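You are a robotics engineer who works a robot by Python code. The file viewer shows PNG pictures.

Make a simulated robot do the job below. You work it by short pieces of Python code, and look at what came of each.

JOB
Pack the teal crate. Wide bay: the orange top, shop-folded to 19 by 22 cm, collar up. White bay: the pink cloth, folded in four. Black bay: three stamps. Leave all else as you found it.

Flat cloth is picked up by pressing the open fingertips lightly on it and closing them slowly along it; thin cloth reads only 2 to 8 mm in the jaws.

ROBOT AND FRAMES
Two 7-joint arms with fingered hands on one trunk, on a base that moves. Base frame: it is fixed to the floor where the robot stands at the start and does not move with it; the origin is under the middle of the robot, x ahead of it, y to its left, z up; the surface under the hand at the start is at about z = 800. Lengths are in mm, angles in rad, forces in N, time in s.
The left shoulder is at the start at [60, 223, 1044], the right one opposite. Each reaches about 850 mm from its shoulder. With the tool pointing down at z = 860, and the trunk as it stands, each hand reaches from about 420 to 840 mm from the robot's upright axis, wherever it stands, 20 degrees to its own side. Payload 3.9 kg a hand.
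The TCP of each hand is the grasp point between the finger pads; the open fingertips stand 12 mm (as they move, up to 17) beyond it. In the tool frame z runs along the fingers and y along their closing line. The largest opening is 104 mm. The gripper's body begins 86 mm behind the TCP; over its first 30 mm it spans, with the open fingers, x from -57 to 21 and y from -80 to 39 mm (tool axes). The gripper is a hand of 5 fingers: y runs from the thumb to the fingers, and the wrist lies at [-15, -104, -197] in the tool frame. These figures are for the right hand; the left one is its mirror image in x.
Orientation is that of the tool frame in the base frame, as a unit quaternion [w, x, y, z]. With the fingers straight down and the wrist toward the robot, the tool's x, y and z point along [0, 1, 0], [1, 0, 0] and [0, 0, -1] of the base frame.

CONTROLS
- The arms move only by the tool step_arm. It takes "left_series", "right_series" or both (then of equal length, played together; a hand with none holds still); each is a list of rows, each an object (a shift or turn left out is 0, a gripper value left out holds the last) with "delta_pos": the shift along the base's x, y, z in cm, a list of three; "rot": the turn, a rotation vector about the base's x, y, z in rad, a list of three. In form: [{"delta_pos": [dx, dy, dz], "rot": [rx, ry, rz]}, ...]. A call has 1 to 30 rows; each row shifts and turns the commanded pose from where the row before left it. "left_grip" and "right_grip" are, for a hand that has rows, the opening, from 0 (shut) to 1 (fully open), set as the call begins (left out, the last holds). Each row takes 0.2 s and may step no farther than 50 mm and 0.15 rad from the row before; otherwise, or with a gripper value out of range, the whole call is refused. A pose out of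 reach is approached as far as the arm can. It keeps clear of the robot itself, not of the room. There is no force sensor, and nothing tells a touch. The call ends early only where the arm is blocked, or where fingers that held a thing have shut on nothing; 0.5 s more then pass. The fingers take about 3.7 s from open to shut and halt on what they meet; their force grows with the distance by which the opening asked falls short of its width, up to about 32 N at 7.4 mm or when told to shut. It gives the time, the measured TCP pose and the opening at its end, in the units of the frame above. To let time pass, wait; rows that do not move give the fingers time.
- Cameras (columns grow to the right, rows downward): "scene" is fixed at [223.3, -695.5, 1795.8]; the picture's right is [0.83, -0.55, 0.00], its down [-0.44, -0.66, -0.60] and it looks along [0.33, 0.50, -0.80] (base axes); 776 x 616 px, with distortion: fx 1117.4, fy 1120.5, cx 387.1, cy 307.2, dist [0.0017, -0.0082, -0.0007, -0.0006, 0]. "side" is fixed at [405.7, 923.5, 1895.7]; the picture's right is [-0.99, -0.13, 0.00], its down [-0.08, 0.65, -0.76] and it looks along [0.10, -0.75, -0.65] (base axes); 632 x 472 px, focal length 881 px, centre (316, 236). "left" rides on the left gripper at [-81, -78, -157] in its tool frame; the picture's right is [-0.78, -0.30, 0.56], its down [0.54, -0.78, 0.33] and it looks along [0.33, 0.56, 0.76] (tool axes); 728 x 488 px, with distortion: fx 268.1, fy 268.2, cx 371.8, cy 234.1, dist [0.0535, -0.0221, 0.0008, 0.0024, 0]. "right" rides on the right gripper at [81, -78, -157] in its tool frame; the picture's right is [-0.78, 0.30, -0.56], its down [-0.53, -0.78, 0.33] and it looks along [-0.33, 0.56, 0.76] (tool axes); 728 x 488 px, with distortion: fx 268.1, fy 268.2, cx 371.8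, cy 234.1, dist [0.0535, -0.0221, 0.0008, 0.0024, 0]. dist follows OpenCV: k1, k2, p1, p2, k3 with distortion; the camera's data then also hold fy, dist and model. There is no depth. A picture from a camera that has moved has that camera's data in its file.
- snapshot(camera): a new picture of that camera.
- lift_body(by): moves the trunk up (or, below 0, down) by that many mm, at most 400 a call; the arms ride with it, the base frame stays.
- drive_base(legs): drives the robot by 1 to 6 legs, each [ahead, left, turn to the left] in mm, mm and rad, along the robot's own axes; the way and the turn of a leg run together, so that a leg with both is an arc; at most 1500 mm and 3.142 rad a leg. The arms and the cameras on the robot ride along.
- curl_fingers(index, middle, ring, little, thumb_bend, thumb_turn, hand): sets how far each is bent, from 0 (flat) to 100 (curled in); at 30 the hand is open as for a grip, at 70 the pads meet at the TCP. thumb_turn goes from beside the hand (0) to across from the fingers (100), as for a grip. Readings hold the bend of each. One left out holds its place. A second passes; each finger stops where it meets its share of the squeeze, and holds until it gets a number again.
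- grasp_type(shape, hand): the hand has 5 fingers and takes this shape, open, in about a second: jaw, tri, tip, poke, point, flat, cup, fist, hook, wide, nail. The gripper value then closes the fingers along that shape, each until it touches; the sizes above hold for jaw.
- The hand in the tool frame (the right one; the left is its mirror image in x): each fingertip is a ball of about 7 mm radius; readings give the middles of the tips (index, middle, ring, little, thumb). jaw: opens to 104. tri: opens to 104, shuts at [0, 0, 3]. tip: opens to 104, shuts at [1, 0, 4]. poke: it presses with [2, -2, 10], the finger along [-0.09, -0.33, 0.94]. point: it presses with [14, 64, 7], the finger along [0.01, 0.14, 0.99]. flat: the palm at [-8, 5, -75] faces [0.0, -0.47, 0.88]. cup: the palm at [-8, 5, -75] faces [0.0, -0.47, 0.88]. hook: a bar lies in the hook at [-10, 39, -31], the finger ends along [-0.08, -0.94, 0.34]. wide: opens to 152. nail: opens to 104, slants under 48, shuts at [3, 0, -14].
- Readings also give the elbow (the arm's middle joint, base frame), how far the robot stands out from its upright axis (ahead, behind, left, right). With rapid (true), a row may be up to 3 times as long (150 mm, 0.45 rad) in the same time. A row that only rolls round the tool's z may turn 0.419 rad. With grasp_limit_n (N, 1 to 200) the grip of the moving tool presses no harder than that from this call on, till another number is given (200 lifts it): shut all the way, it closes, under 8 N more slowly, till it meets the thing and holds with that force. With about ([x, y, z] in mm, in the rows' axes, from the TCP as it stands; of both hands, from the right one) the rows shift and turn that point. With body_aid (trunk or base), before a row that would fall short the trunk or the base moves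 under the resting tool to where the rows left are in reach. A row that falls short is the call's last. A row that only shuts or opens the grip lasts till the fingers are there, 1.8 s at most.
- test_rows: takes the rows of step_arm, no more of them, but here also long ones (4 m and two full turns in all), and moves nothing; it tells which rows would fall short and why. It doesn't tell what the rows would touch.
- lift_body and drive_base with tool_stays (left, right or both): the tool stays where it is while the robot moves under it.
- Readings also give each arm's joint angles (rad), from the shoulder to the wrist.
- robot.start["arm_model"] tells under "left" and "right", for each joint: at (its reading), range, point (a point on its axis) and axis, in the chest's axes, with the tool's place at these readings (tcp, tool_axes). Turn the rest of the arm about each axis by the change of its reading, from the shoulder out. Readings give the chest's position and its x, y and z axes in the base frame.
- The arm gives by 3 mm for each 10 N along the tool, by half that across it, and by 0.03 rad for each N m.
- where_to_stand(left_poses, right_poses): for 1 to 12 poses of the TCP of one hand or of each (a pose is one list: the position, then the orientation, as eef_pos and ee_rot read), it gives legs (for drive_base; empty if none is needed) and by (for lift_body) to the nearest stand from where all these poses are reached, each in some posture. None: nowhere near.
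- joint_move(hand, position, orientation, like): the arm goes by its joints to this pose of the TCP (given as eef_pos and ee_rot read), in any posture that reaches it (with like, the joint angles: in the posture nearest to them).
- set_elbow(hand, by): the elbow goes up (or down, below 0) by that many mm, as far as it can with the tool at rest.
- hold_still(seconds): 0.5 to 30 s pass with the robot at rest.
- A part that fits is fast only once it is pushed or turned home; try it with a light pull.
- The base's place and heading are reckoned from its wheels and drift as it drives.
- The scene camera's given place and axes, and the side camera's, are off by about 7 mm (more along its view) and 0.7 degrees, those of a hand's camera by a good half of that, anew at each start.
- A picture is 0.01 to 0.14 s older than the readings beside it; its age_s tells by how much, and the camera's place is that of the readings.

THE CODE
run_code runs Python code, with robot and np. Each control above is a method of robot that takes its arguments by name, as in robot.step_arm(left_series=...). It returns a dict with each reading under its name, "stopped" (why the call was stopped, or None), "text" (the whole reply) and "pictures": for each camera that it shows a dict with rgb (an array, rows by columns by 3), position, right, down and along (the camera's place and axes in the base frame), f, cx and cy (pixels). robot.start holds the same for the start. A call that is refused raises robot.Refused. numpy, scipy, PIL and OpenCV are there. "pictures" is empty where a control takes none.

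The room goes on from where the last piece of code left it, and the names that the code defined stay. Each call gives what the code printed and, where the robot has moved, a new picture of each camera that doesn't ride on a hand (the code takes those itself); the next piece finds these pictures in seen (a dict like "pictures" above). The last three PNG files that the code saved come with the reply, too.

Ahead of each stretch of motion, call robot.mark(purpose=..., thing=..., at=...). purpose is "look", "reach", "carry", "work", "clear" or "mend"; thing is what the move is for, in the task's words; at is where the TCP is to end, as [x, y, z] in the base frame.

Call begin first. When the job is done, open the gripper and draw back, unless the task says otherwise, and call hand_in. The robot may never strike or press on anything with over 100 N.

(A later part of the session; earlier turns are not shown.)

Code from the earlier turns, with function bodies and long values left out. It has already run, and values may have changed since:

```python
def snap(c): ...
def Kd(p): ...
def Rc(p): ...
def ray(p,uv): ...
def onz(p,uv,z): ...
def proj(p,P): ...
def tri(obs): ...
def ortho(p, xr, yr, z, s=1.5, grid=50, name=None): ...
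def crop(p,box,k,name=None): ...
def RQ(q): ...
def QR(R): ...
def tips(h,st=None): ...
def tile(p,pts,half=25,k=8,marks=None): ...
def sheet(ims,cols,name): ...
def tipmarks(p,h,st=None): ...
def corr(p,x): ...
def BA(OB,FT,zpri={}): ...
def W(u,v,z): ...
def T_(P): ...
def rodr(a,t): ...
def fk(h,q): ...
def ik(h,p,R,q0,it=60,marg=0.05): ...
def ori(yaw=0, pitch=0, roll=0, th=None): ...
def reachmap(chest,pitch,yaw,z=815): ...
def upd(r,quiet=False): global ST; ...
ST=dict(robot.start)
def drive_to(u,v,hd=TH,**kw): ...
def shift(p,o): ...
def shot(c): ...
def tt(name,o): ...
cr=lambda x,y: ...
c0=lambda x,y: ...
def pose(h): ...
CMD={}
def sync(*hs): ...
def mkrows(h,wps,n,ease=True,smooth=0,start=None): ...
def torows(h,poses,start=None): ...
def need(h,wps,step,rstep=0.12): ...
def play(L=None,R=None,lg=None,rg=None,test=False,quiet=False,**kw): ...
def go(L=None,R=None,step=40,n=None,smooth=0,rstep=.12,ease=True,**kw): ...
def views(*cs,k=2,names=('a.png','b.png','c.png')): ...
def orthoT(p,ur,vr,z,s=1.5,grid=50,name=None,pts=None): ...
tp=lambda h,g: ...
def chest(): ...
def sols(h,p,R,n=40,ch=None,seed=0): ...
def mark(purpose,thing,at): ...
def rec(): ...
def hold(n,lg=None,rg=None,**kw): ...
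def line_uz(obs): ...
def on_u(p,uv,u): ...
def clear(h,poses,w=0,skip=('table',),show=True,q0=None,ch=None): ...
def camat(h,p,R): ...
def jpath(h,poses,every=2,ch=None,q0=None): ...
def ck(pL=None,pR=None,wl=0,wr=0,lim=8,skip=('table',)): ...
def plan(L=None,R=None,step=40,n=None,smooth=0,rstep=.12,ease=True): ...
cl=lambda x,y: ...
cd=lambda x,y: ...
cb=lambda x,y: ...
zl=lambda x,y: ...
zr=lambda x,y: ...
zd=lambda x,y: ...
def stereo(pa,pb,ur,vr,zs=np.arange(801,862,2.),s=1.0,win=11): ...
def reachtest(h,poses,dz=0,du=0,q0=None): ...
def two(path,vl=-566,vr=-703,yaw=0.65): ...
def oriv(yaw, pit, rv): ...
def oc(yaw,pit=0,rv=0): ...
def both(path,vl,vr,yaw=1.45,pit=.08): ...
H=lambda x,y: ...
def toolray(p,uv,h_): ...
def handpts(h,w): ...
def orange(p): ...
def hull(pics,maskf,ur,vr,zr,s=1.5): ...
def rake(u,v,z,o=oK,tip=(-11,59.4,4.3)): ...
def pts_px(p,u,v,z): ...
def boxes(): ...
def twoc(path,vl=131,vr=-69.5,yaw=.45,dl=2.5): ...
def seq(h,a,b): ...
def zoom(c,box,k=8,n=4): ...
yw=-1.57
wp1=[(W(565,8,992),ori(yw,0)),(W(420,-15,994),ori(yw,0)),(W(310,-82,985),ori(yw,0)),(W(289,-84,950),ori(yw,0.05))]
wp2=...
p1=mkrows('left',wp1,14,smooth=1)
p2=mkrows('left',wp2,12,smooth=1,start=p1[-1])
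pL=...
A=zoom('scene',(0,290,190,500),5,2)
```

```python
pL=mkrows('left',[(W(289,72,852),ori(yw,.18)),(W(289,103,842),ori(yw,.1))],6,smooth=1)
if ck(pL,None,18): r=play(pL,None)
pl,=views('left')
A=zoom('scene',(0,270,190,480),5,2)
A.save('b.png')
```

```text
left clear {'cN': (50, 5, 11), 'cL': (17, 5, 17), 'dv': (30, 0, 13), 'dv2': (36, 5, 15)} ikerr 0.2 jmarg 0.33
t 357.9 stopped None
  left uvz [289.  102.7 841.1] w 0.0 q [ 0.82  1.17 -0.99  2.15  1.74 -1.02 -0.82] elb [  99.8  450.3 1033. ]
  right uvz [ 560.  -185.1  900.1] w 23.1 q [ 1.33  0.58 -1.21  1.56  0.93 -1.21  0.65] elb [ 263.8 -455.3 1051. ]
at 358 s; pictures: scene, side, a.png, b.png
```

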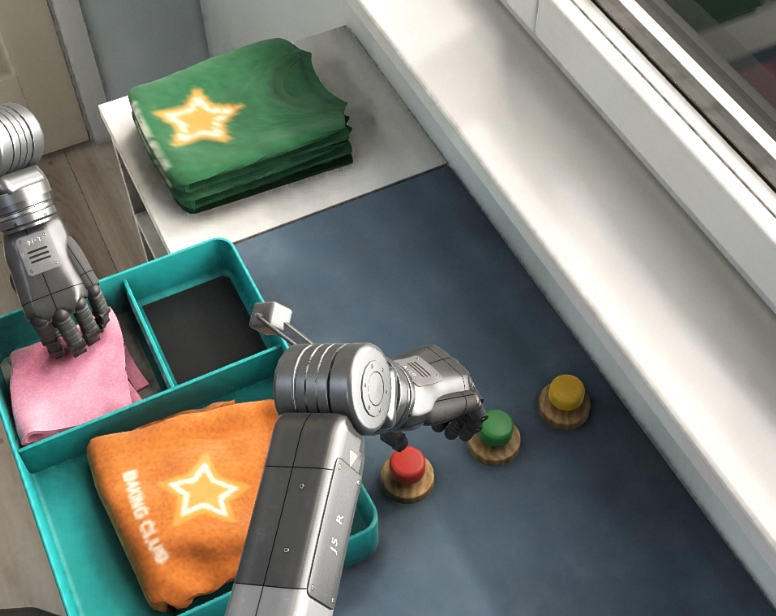

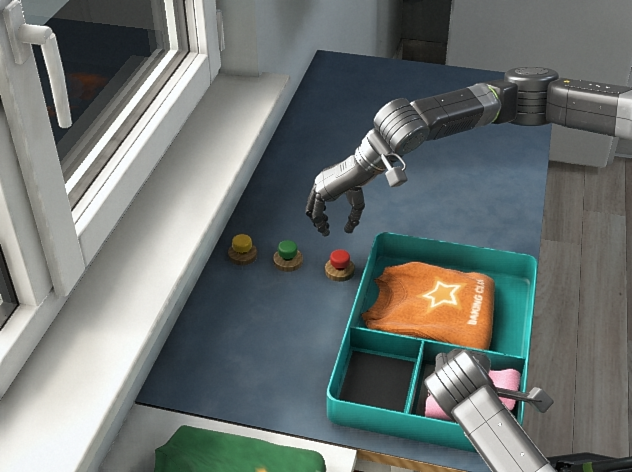

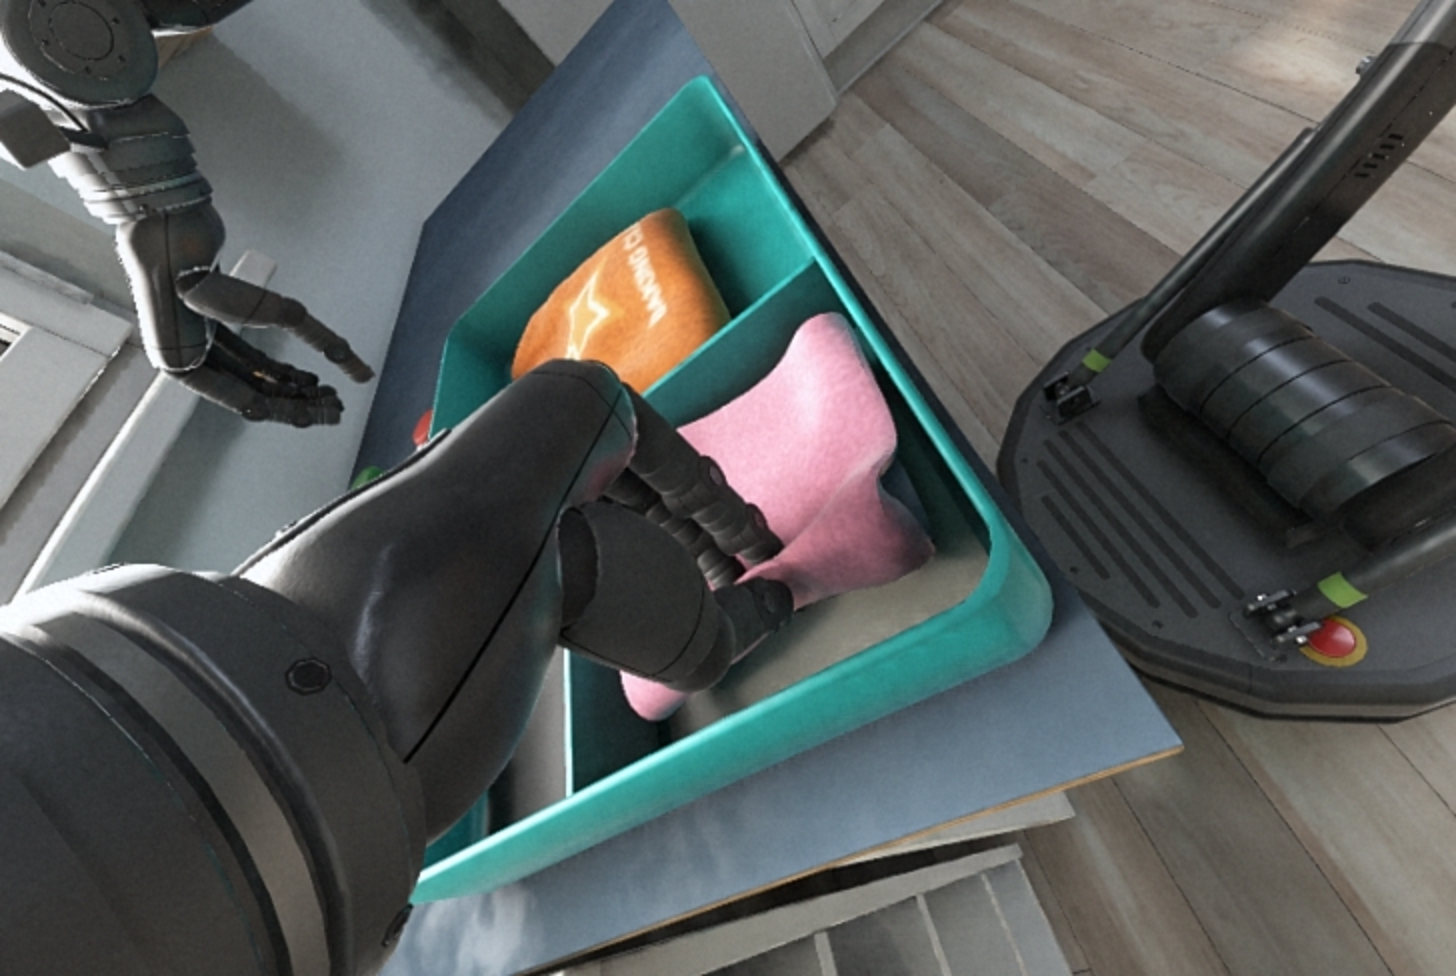

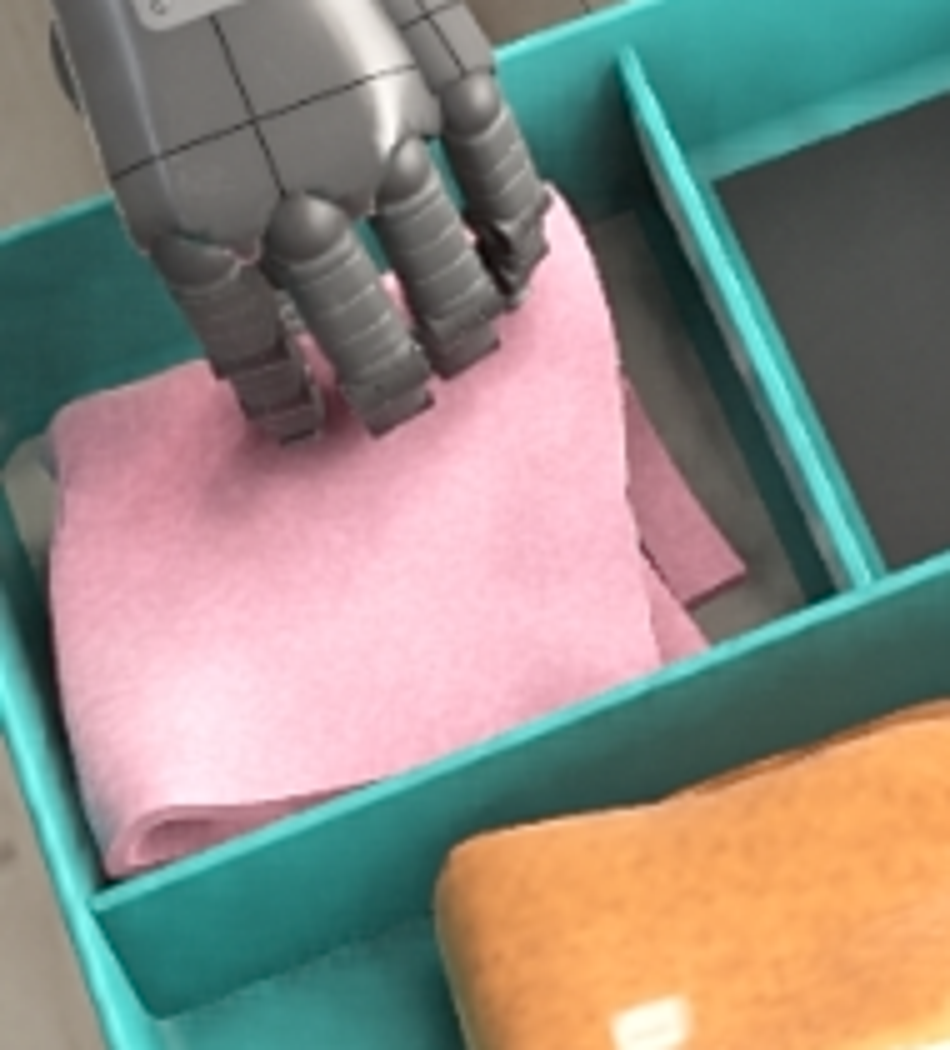

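```python
sc=shot('scene');sd=shot('side')
Zs=lambda x,y:(x/5,270+y/5)
for nm,q,z in(('botcorner',Zs(745,572),808),('bot2',Zs(690,605),808),('mid',Zs(707,647),812),('top',Zs(660,660),818),('topmid',Zs(627,490),822),('tube',Zs(115,872),825)):
    print(nm,T_(onz(sc,q,z)))
tt('tube',[(sc,Zs(115,868)),(pl,H(835,315))])
a=orthoT(sc,(200,400),(-30,170),812,s=4,grid=20)
b=orthoT(sd,(200,400),(-30,170),812,s=4,grid=20)
c_=orthoT(pl,(200,400),(-30,170),815,s=4,grid=20)
sheet([a,b,c_],2,'c.png')
```

```text
botcorner [358.1  37.8 808. ]
bot2 [345.   35.1 808. ]
mid [344.7  20.7 812. ]
top [334.7  17.8 818. ]
topmid [341.8  58.7 822. ]
tube [220.5  14.2 825. ]
tube uvz [221.3  12.2 829.1] [0.2, 0.2]
at 358 s; pictures: c.png
```

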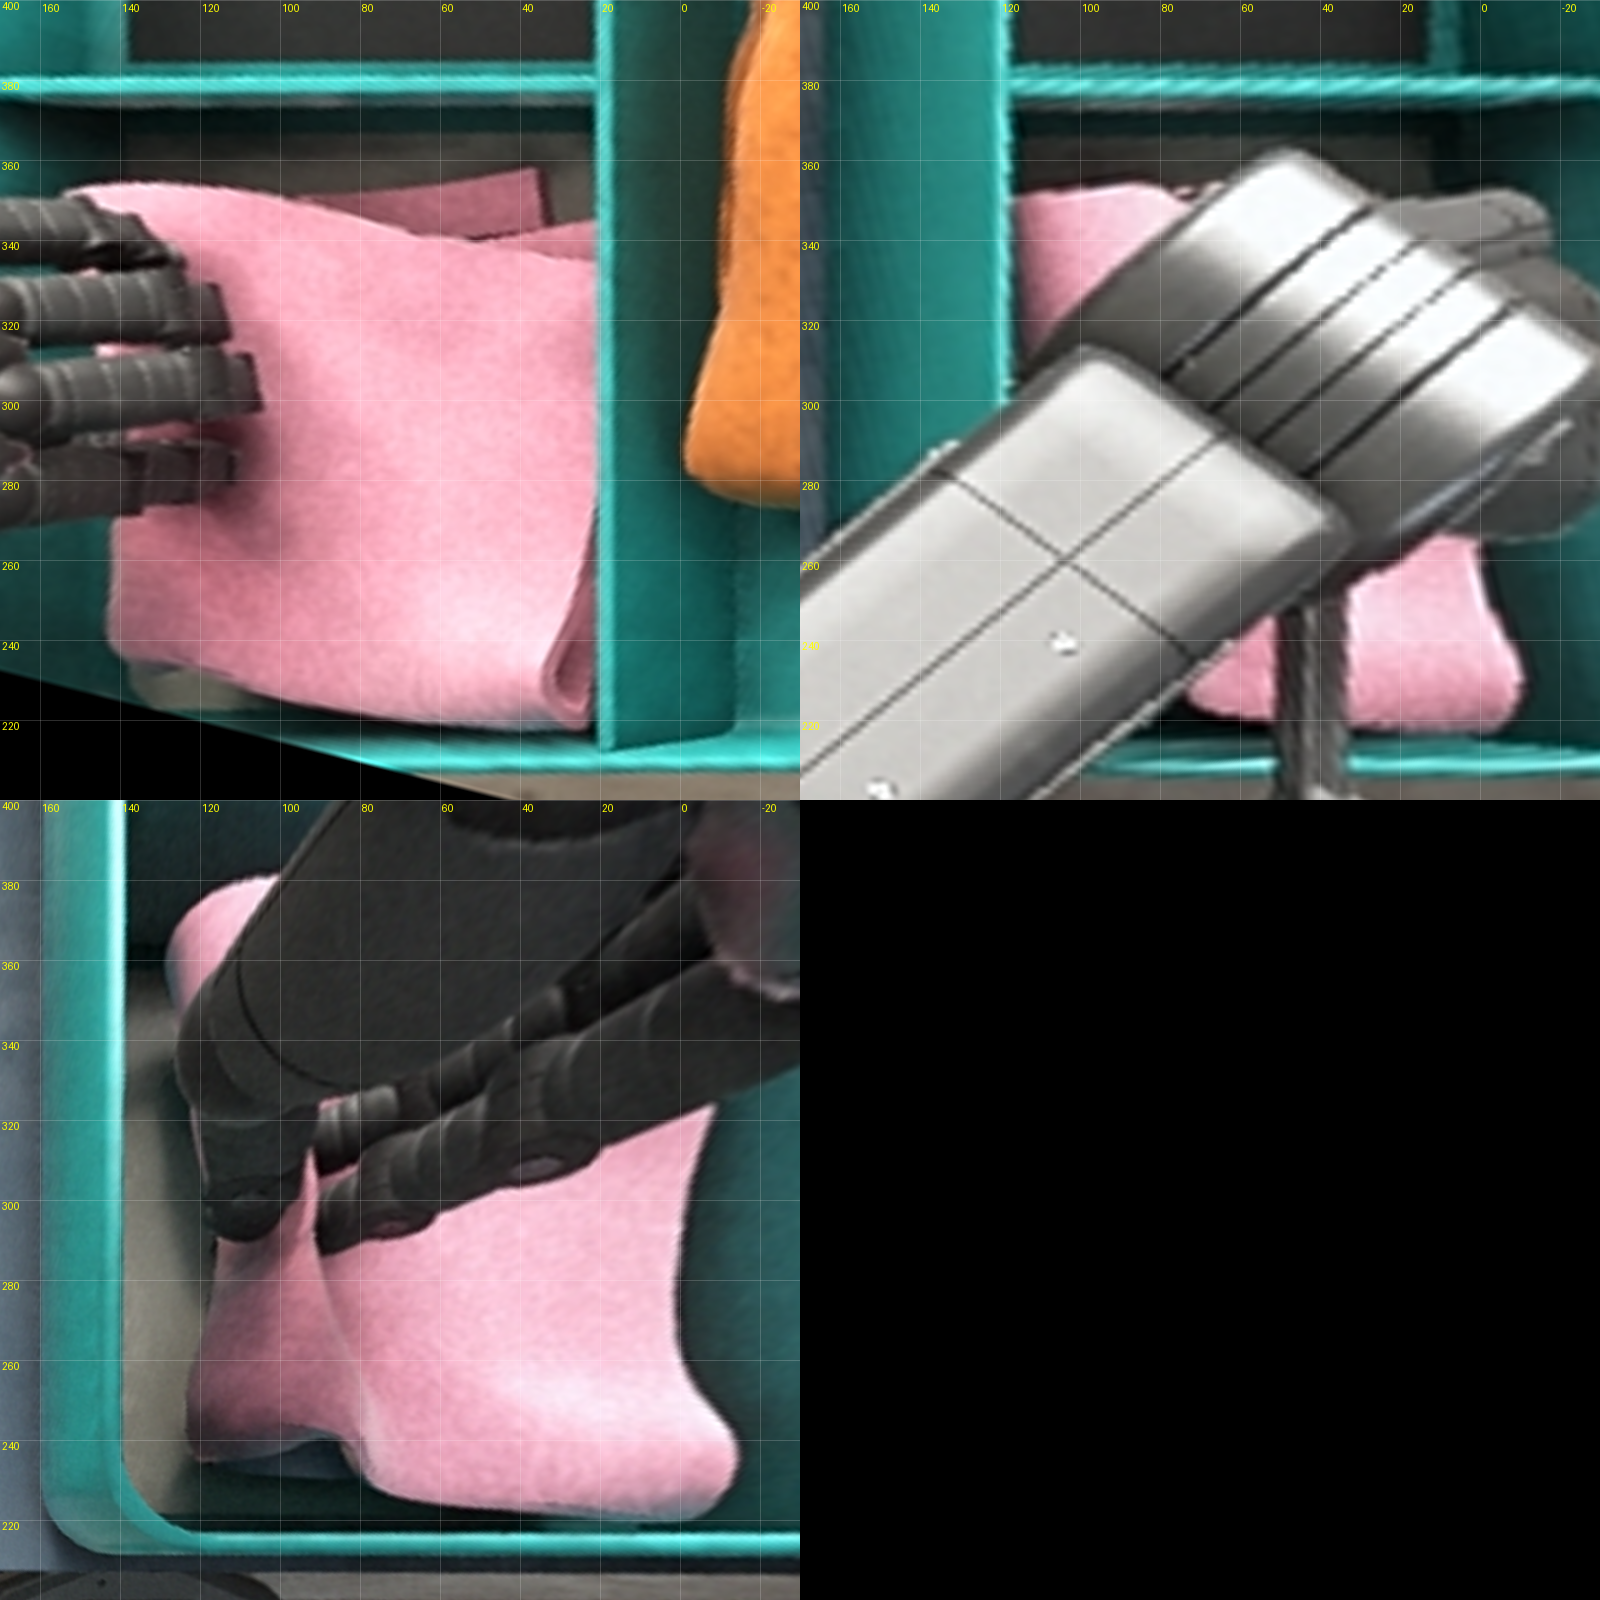

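```python
mark('carry','pink cloth',W(283,91,831))
pL=mkrows('left',[(W(283,91,831),ori(-1.66,.33))],4)
if ck(pL,None,18,lim=5): r=play(pL,None)
def bayview(name='c.png'):
    global sc,sd,pl
    sc=shot('scene');sd=shot('side');pl=shot('left')
    a=orthoT(sc,(200,400),(-30,170),812,s=4,grid=20)
    b=orthoT(sd,(200,400),(-30,170),812,s=4,grid=20)
    c_=orthoT(pl,(200,400),(-30,170),815,s=4,grid=20)
    d=zoom('scene',(0,290,160,450),5,2)
    sheet([a,b,c_,d],2,name)
bayview()
```

```text
left clear {'cN': (42, 3, 11), 'cL': (11, 2, 17), 'dv': (68, 3, 0), 'dv2': (37, 0, 15), 'green': (113, 3, 20)} ikerr 0.4 jmarg 0.37
t 359.3 stopped None
  left uvz [283.6  90.6 831.3] w 0.0 q [ 0.68  1.16 -0.93  2.05  2.04 -0.96 -1.21] elb [  85.6  450.5 1019. ]
  right uvz [ 559.9 -184.9  900.1] w 23.1 q [ 1.33  0.58 -1.21  1.56  0.93 -1.21  0.65] elb [ 263.8 -455.3 1051. ]
at 359 s; pictures: scene, side, c.png
```

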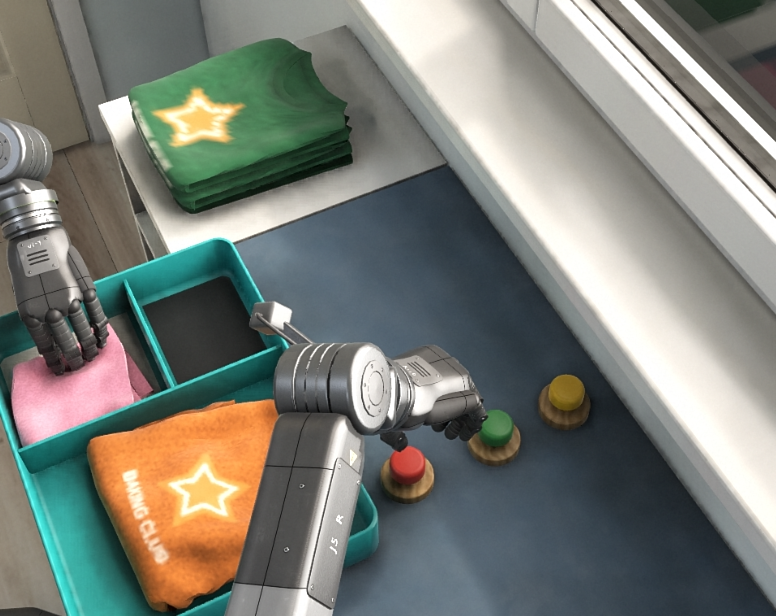

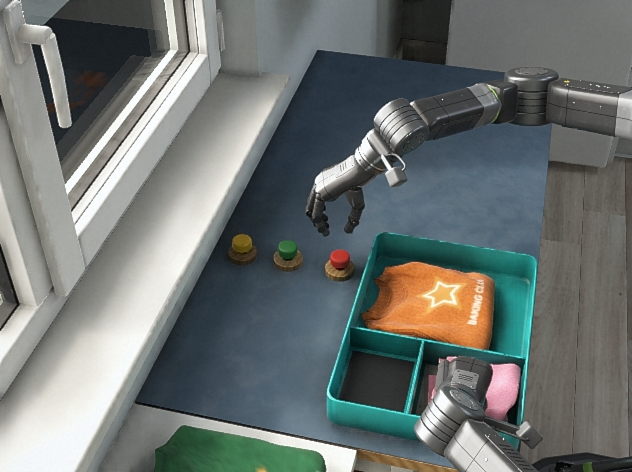

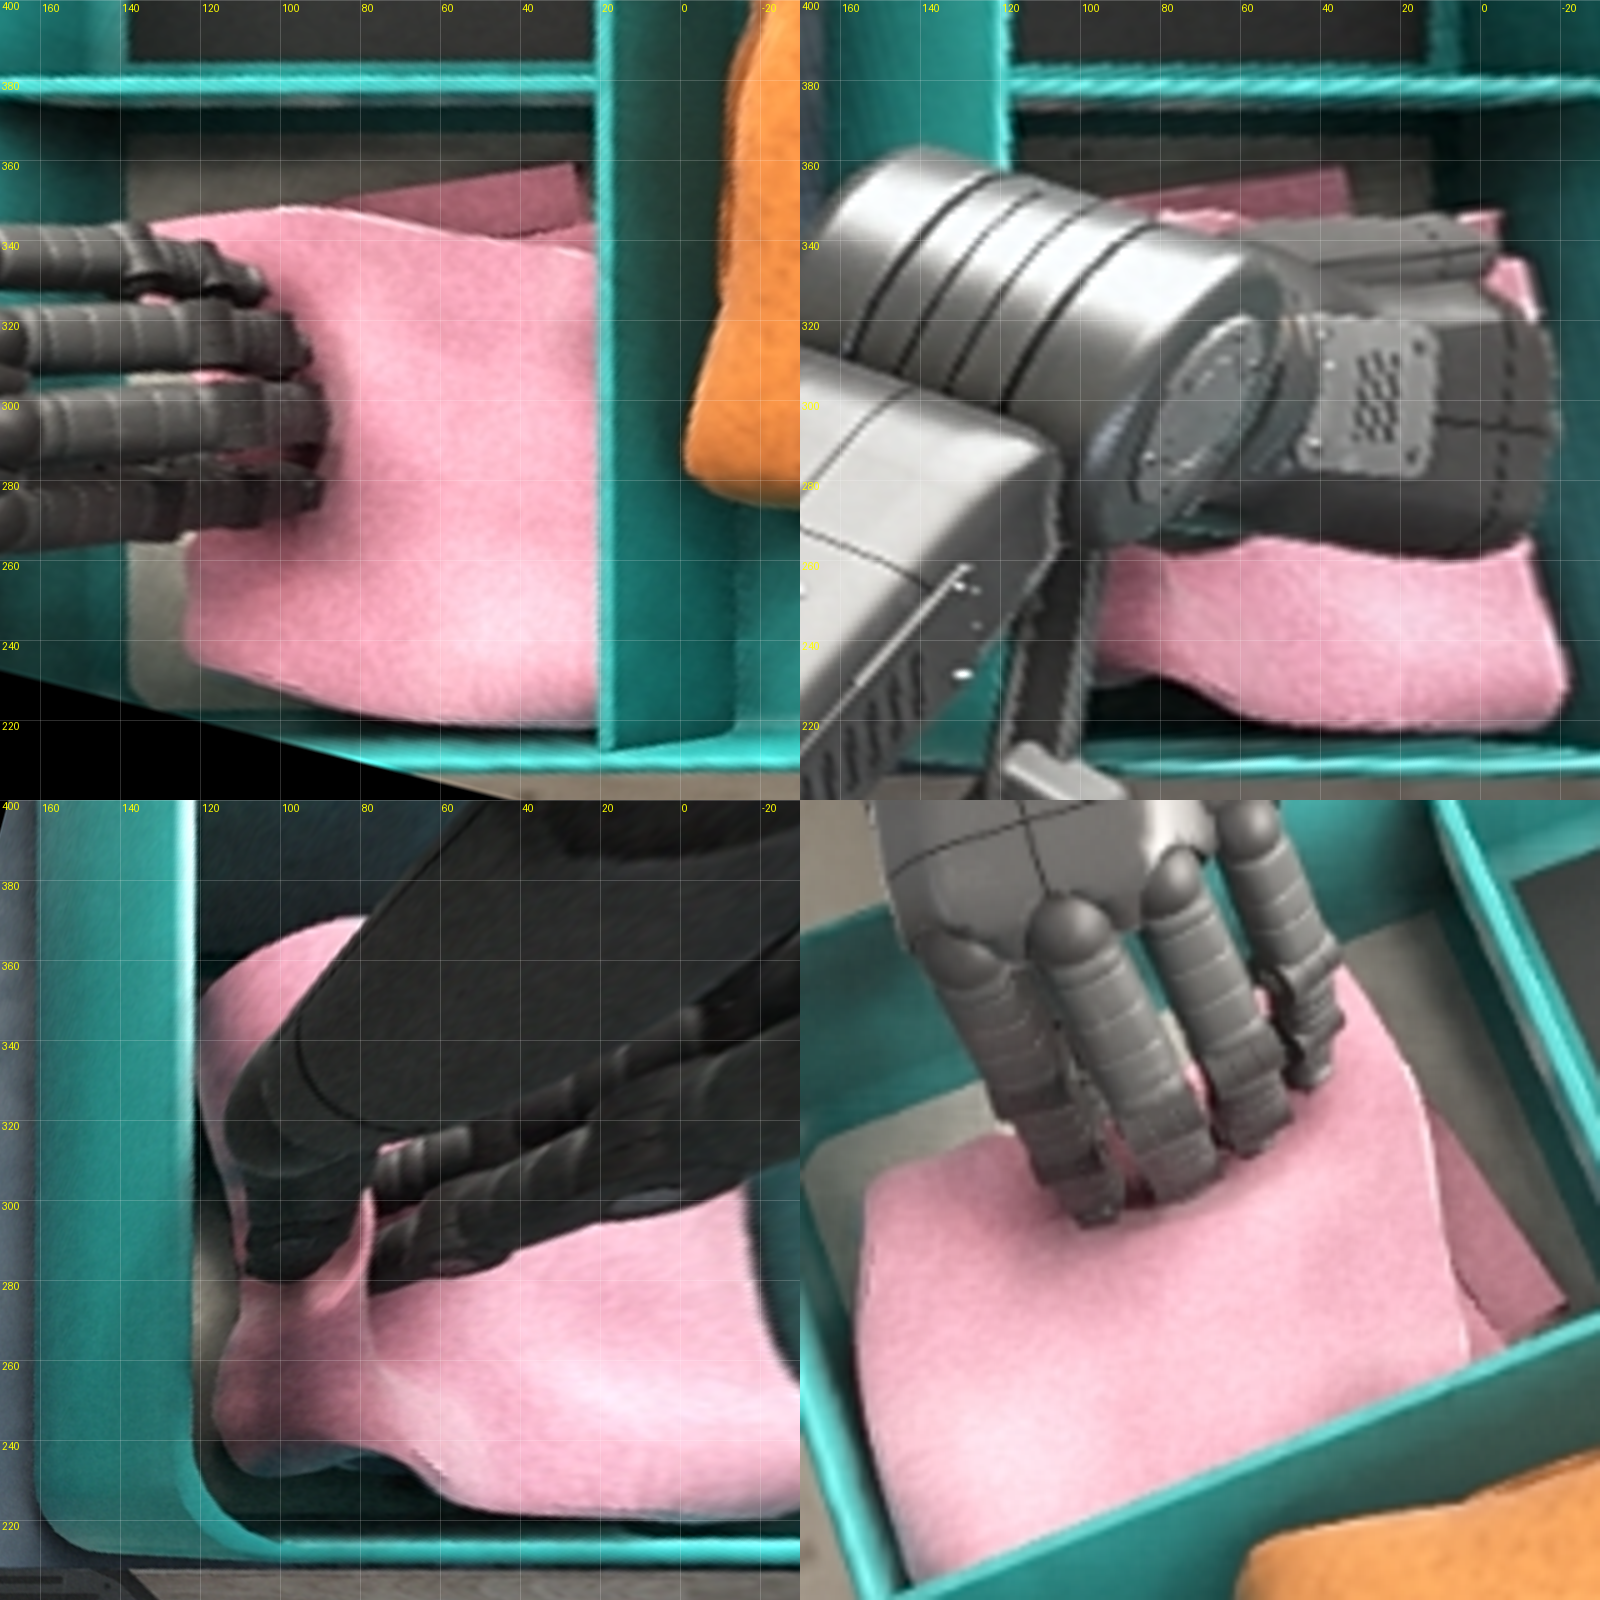

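```python
mark('work','pink cloth',W(294,68,830))
pL=mkrows('left',[(W(294,67,829),ori(-1.66,.42))],4)
if ck(pL,None,18,lim=5): r=play(pL,None)
bayview()
```

```text
left clear {'cN': (43, 0, 11), 'cL': (9, 1, 18), 'dv': (46, 3, 13), 'dv2': (31, 3, 3), 'green': (92, 3, 20)} ikerr 0.1 jmarg 0.48
t 360.3 stopped None
  left uvz [294.1  66.6 829.4] w 0.0 q [ 0.69  1.09 -0.95  1.99  2.09 -0.93 -1.26] elb [  98.2  438.9 1003. ]
  right uvz [ 560.  -184.9  900. ] w 23.1 q [ 1.33  0.58 -1.21  1.56  0.93 -1.21  0.65] elb [ 263.8 -455.3 1051. ]
at 360 s; pictures: scene, side, c.png
```

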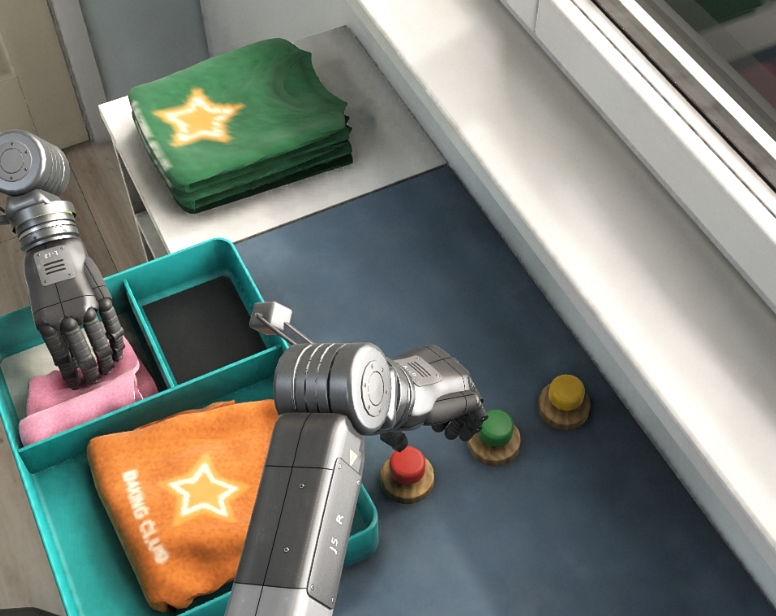

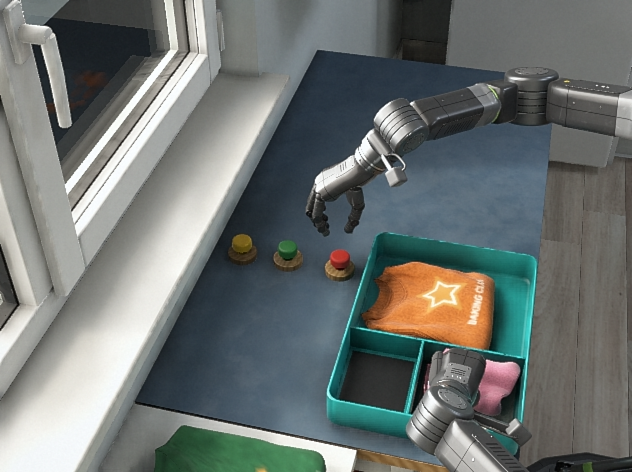

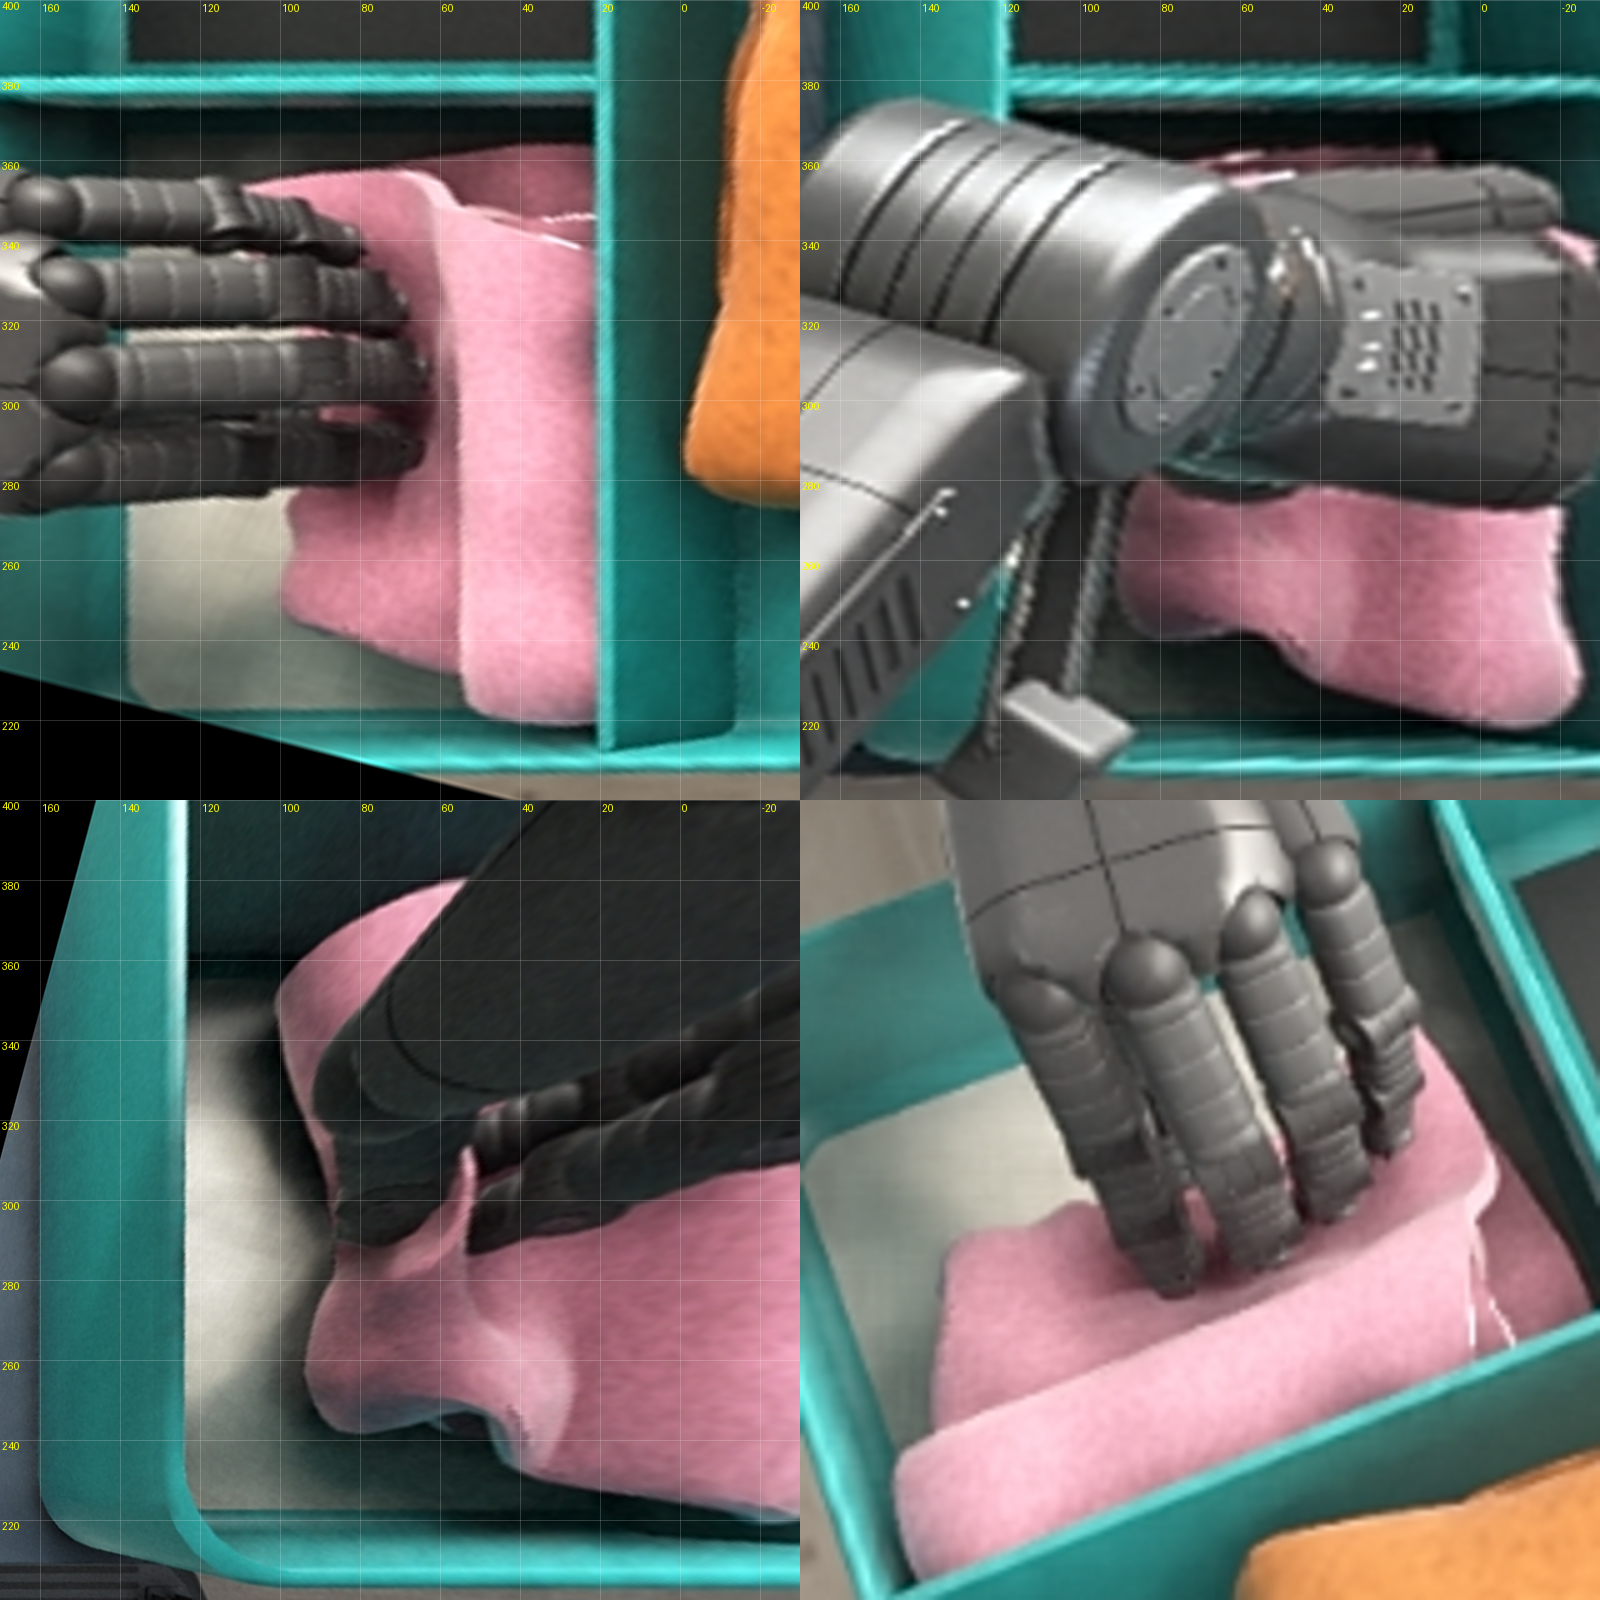

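```python
mark('work','pink cloth',W(299,95,831))
pL=mkrows('left',[(W(303,69,829),ori(-1.36,.42)),(W(299,95,831),ori(-1.42,.3))],8,smooth=1)
if ck(pL,None,18,lim=5): r=play(pL,None)
bayview()
```

```text
left clear {'cN': (54, 0, 11), 'cL': (9, 4, 18), 'dv': (46, 0, 13), 'dv2': (22, 4, 15), 'green': (96, 0, 20)} ikerr 0.4 jmarg 0.39
t 362.4 stopped None
  left uvz [299.2  94.8 831.1] w 0.0 q [ 0.68  1.24 -0.97  2.12  1.9  -0.74 -0.98] elb [  72.3  459.9 1036. ]
  right uvz [ 560.  -185.1  900.1] w 23.1 q [ 1.33  0.58 -1.21  1.56  0.93 -1.21  0.65] elb [ 263.8 -455.3 1051. ]
at 362 s; pictures: scene, side, c.png
```

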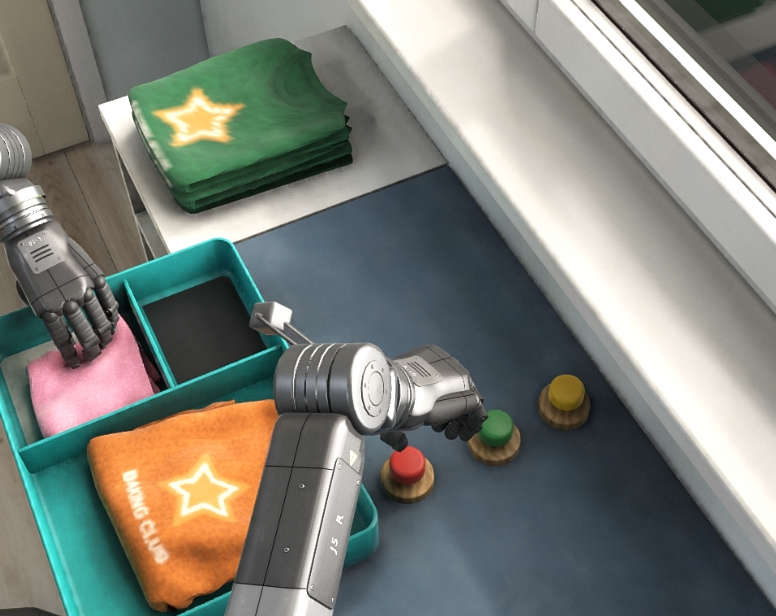

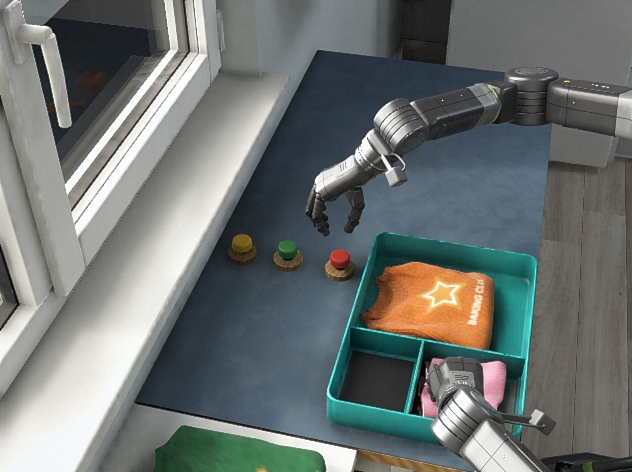

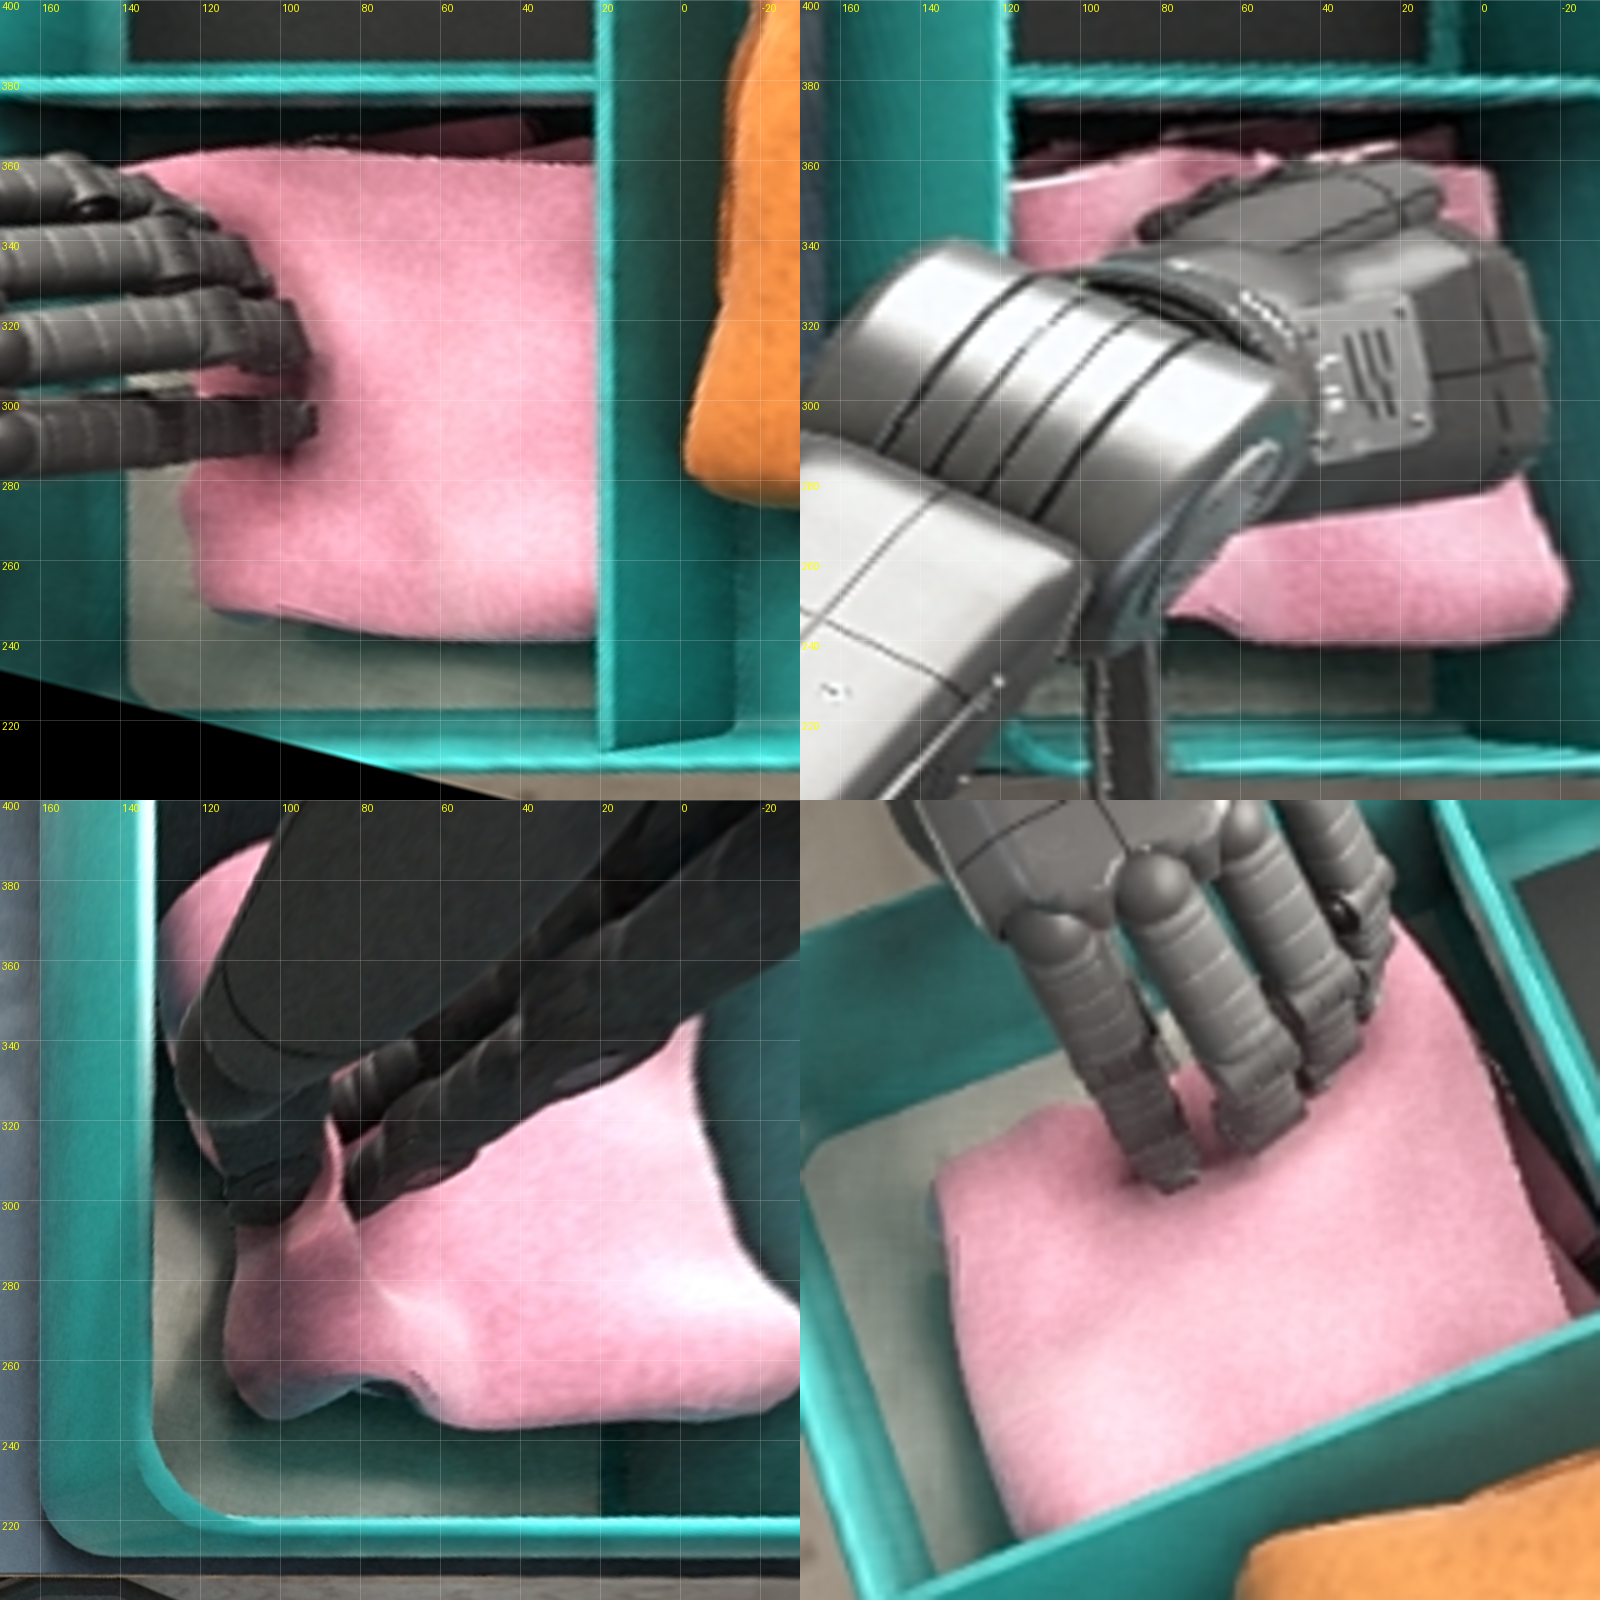

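```python
mark('work','pink cloth',W(297,63,829))
pL=mkrows('left',[(W(297,63,829),ori(-1.52,.42))],4)
if ck(pL,None,18,lim=5):
    r=play(pL,None)
    if not r['stopped']:
        mark('clear','pink cloth',W(297,95,900))
        a=[CMD['left']]*3
        b=mkrows('left',[(W(297,78,833),ori(-1.52,.34)),(W(297,93,852),ori(-1.52,.2)),(W(300,98,900),ori(-1.5,.1))],8,smooth=1)
        if ck(a+b,None,22,lim=4): r=play(a+b,None,lg=.2)
bayview()
```

```text
left clear {'cN': (58, 3, 11), 'cL': (10, 1, 18), 'dv': (43, 3, 12), 'dv2': (25, 0, 15), 'green': (109, 3, 20)} ikerr 0.4 jmarg 0.4
t 363.4 stopped None
  left uvz [297.7  62.7 829.4] w 0.0 q [ 0.64  1.13 -0.94  2.06  2.02 -0.77 -1.15] elb [  85.1  446.4 1008. ]
  right uvz [ 560.1 -184.8  900. ] w 23.1 q [ 1.33  0.58 -1.21  1.56  0.93 -1.21  0.65] elb [ 263.8 -455.3 1051. ]
left clear {'cN': (58, 3, 11), 'cL': (13, 3, 18), 'dv': (41, 0, 12), 'dv2': (27, 0, 15), 'green': (109, 0, 20)} ikerr 0.2 jmarg 0.32
t 366.7 stopped None
  left uvz [300.2  97.3 899.2] w 19.2 q [ 0.98  1.18 -0.96  2.2   1.79 -1.07 -0.65] elb [ 111.7  451.8 1053. ]
  right uvz [ 560.3 -185.   899.9] w 23.1 q [ 1.33  0.58 -1.21  1.56  0.93 -1.21  0.65] elb [ 263.8 -455.3 1051. ]
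at 367 s; pictures: scene, side, c.png
```

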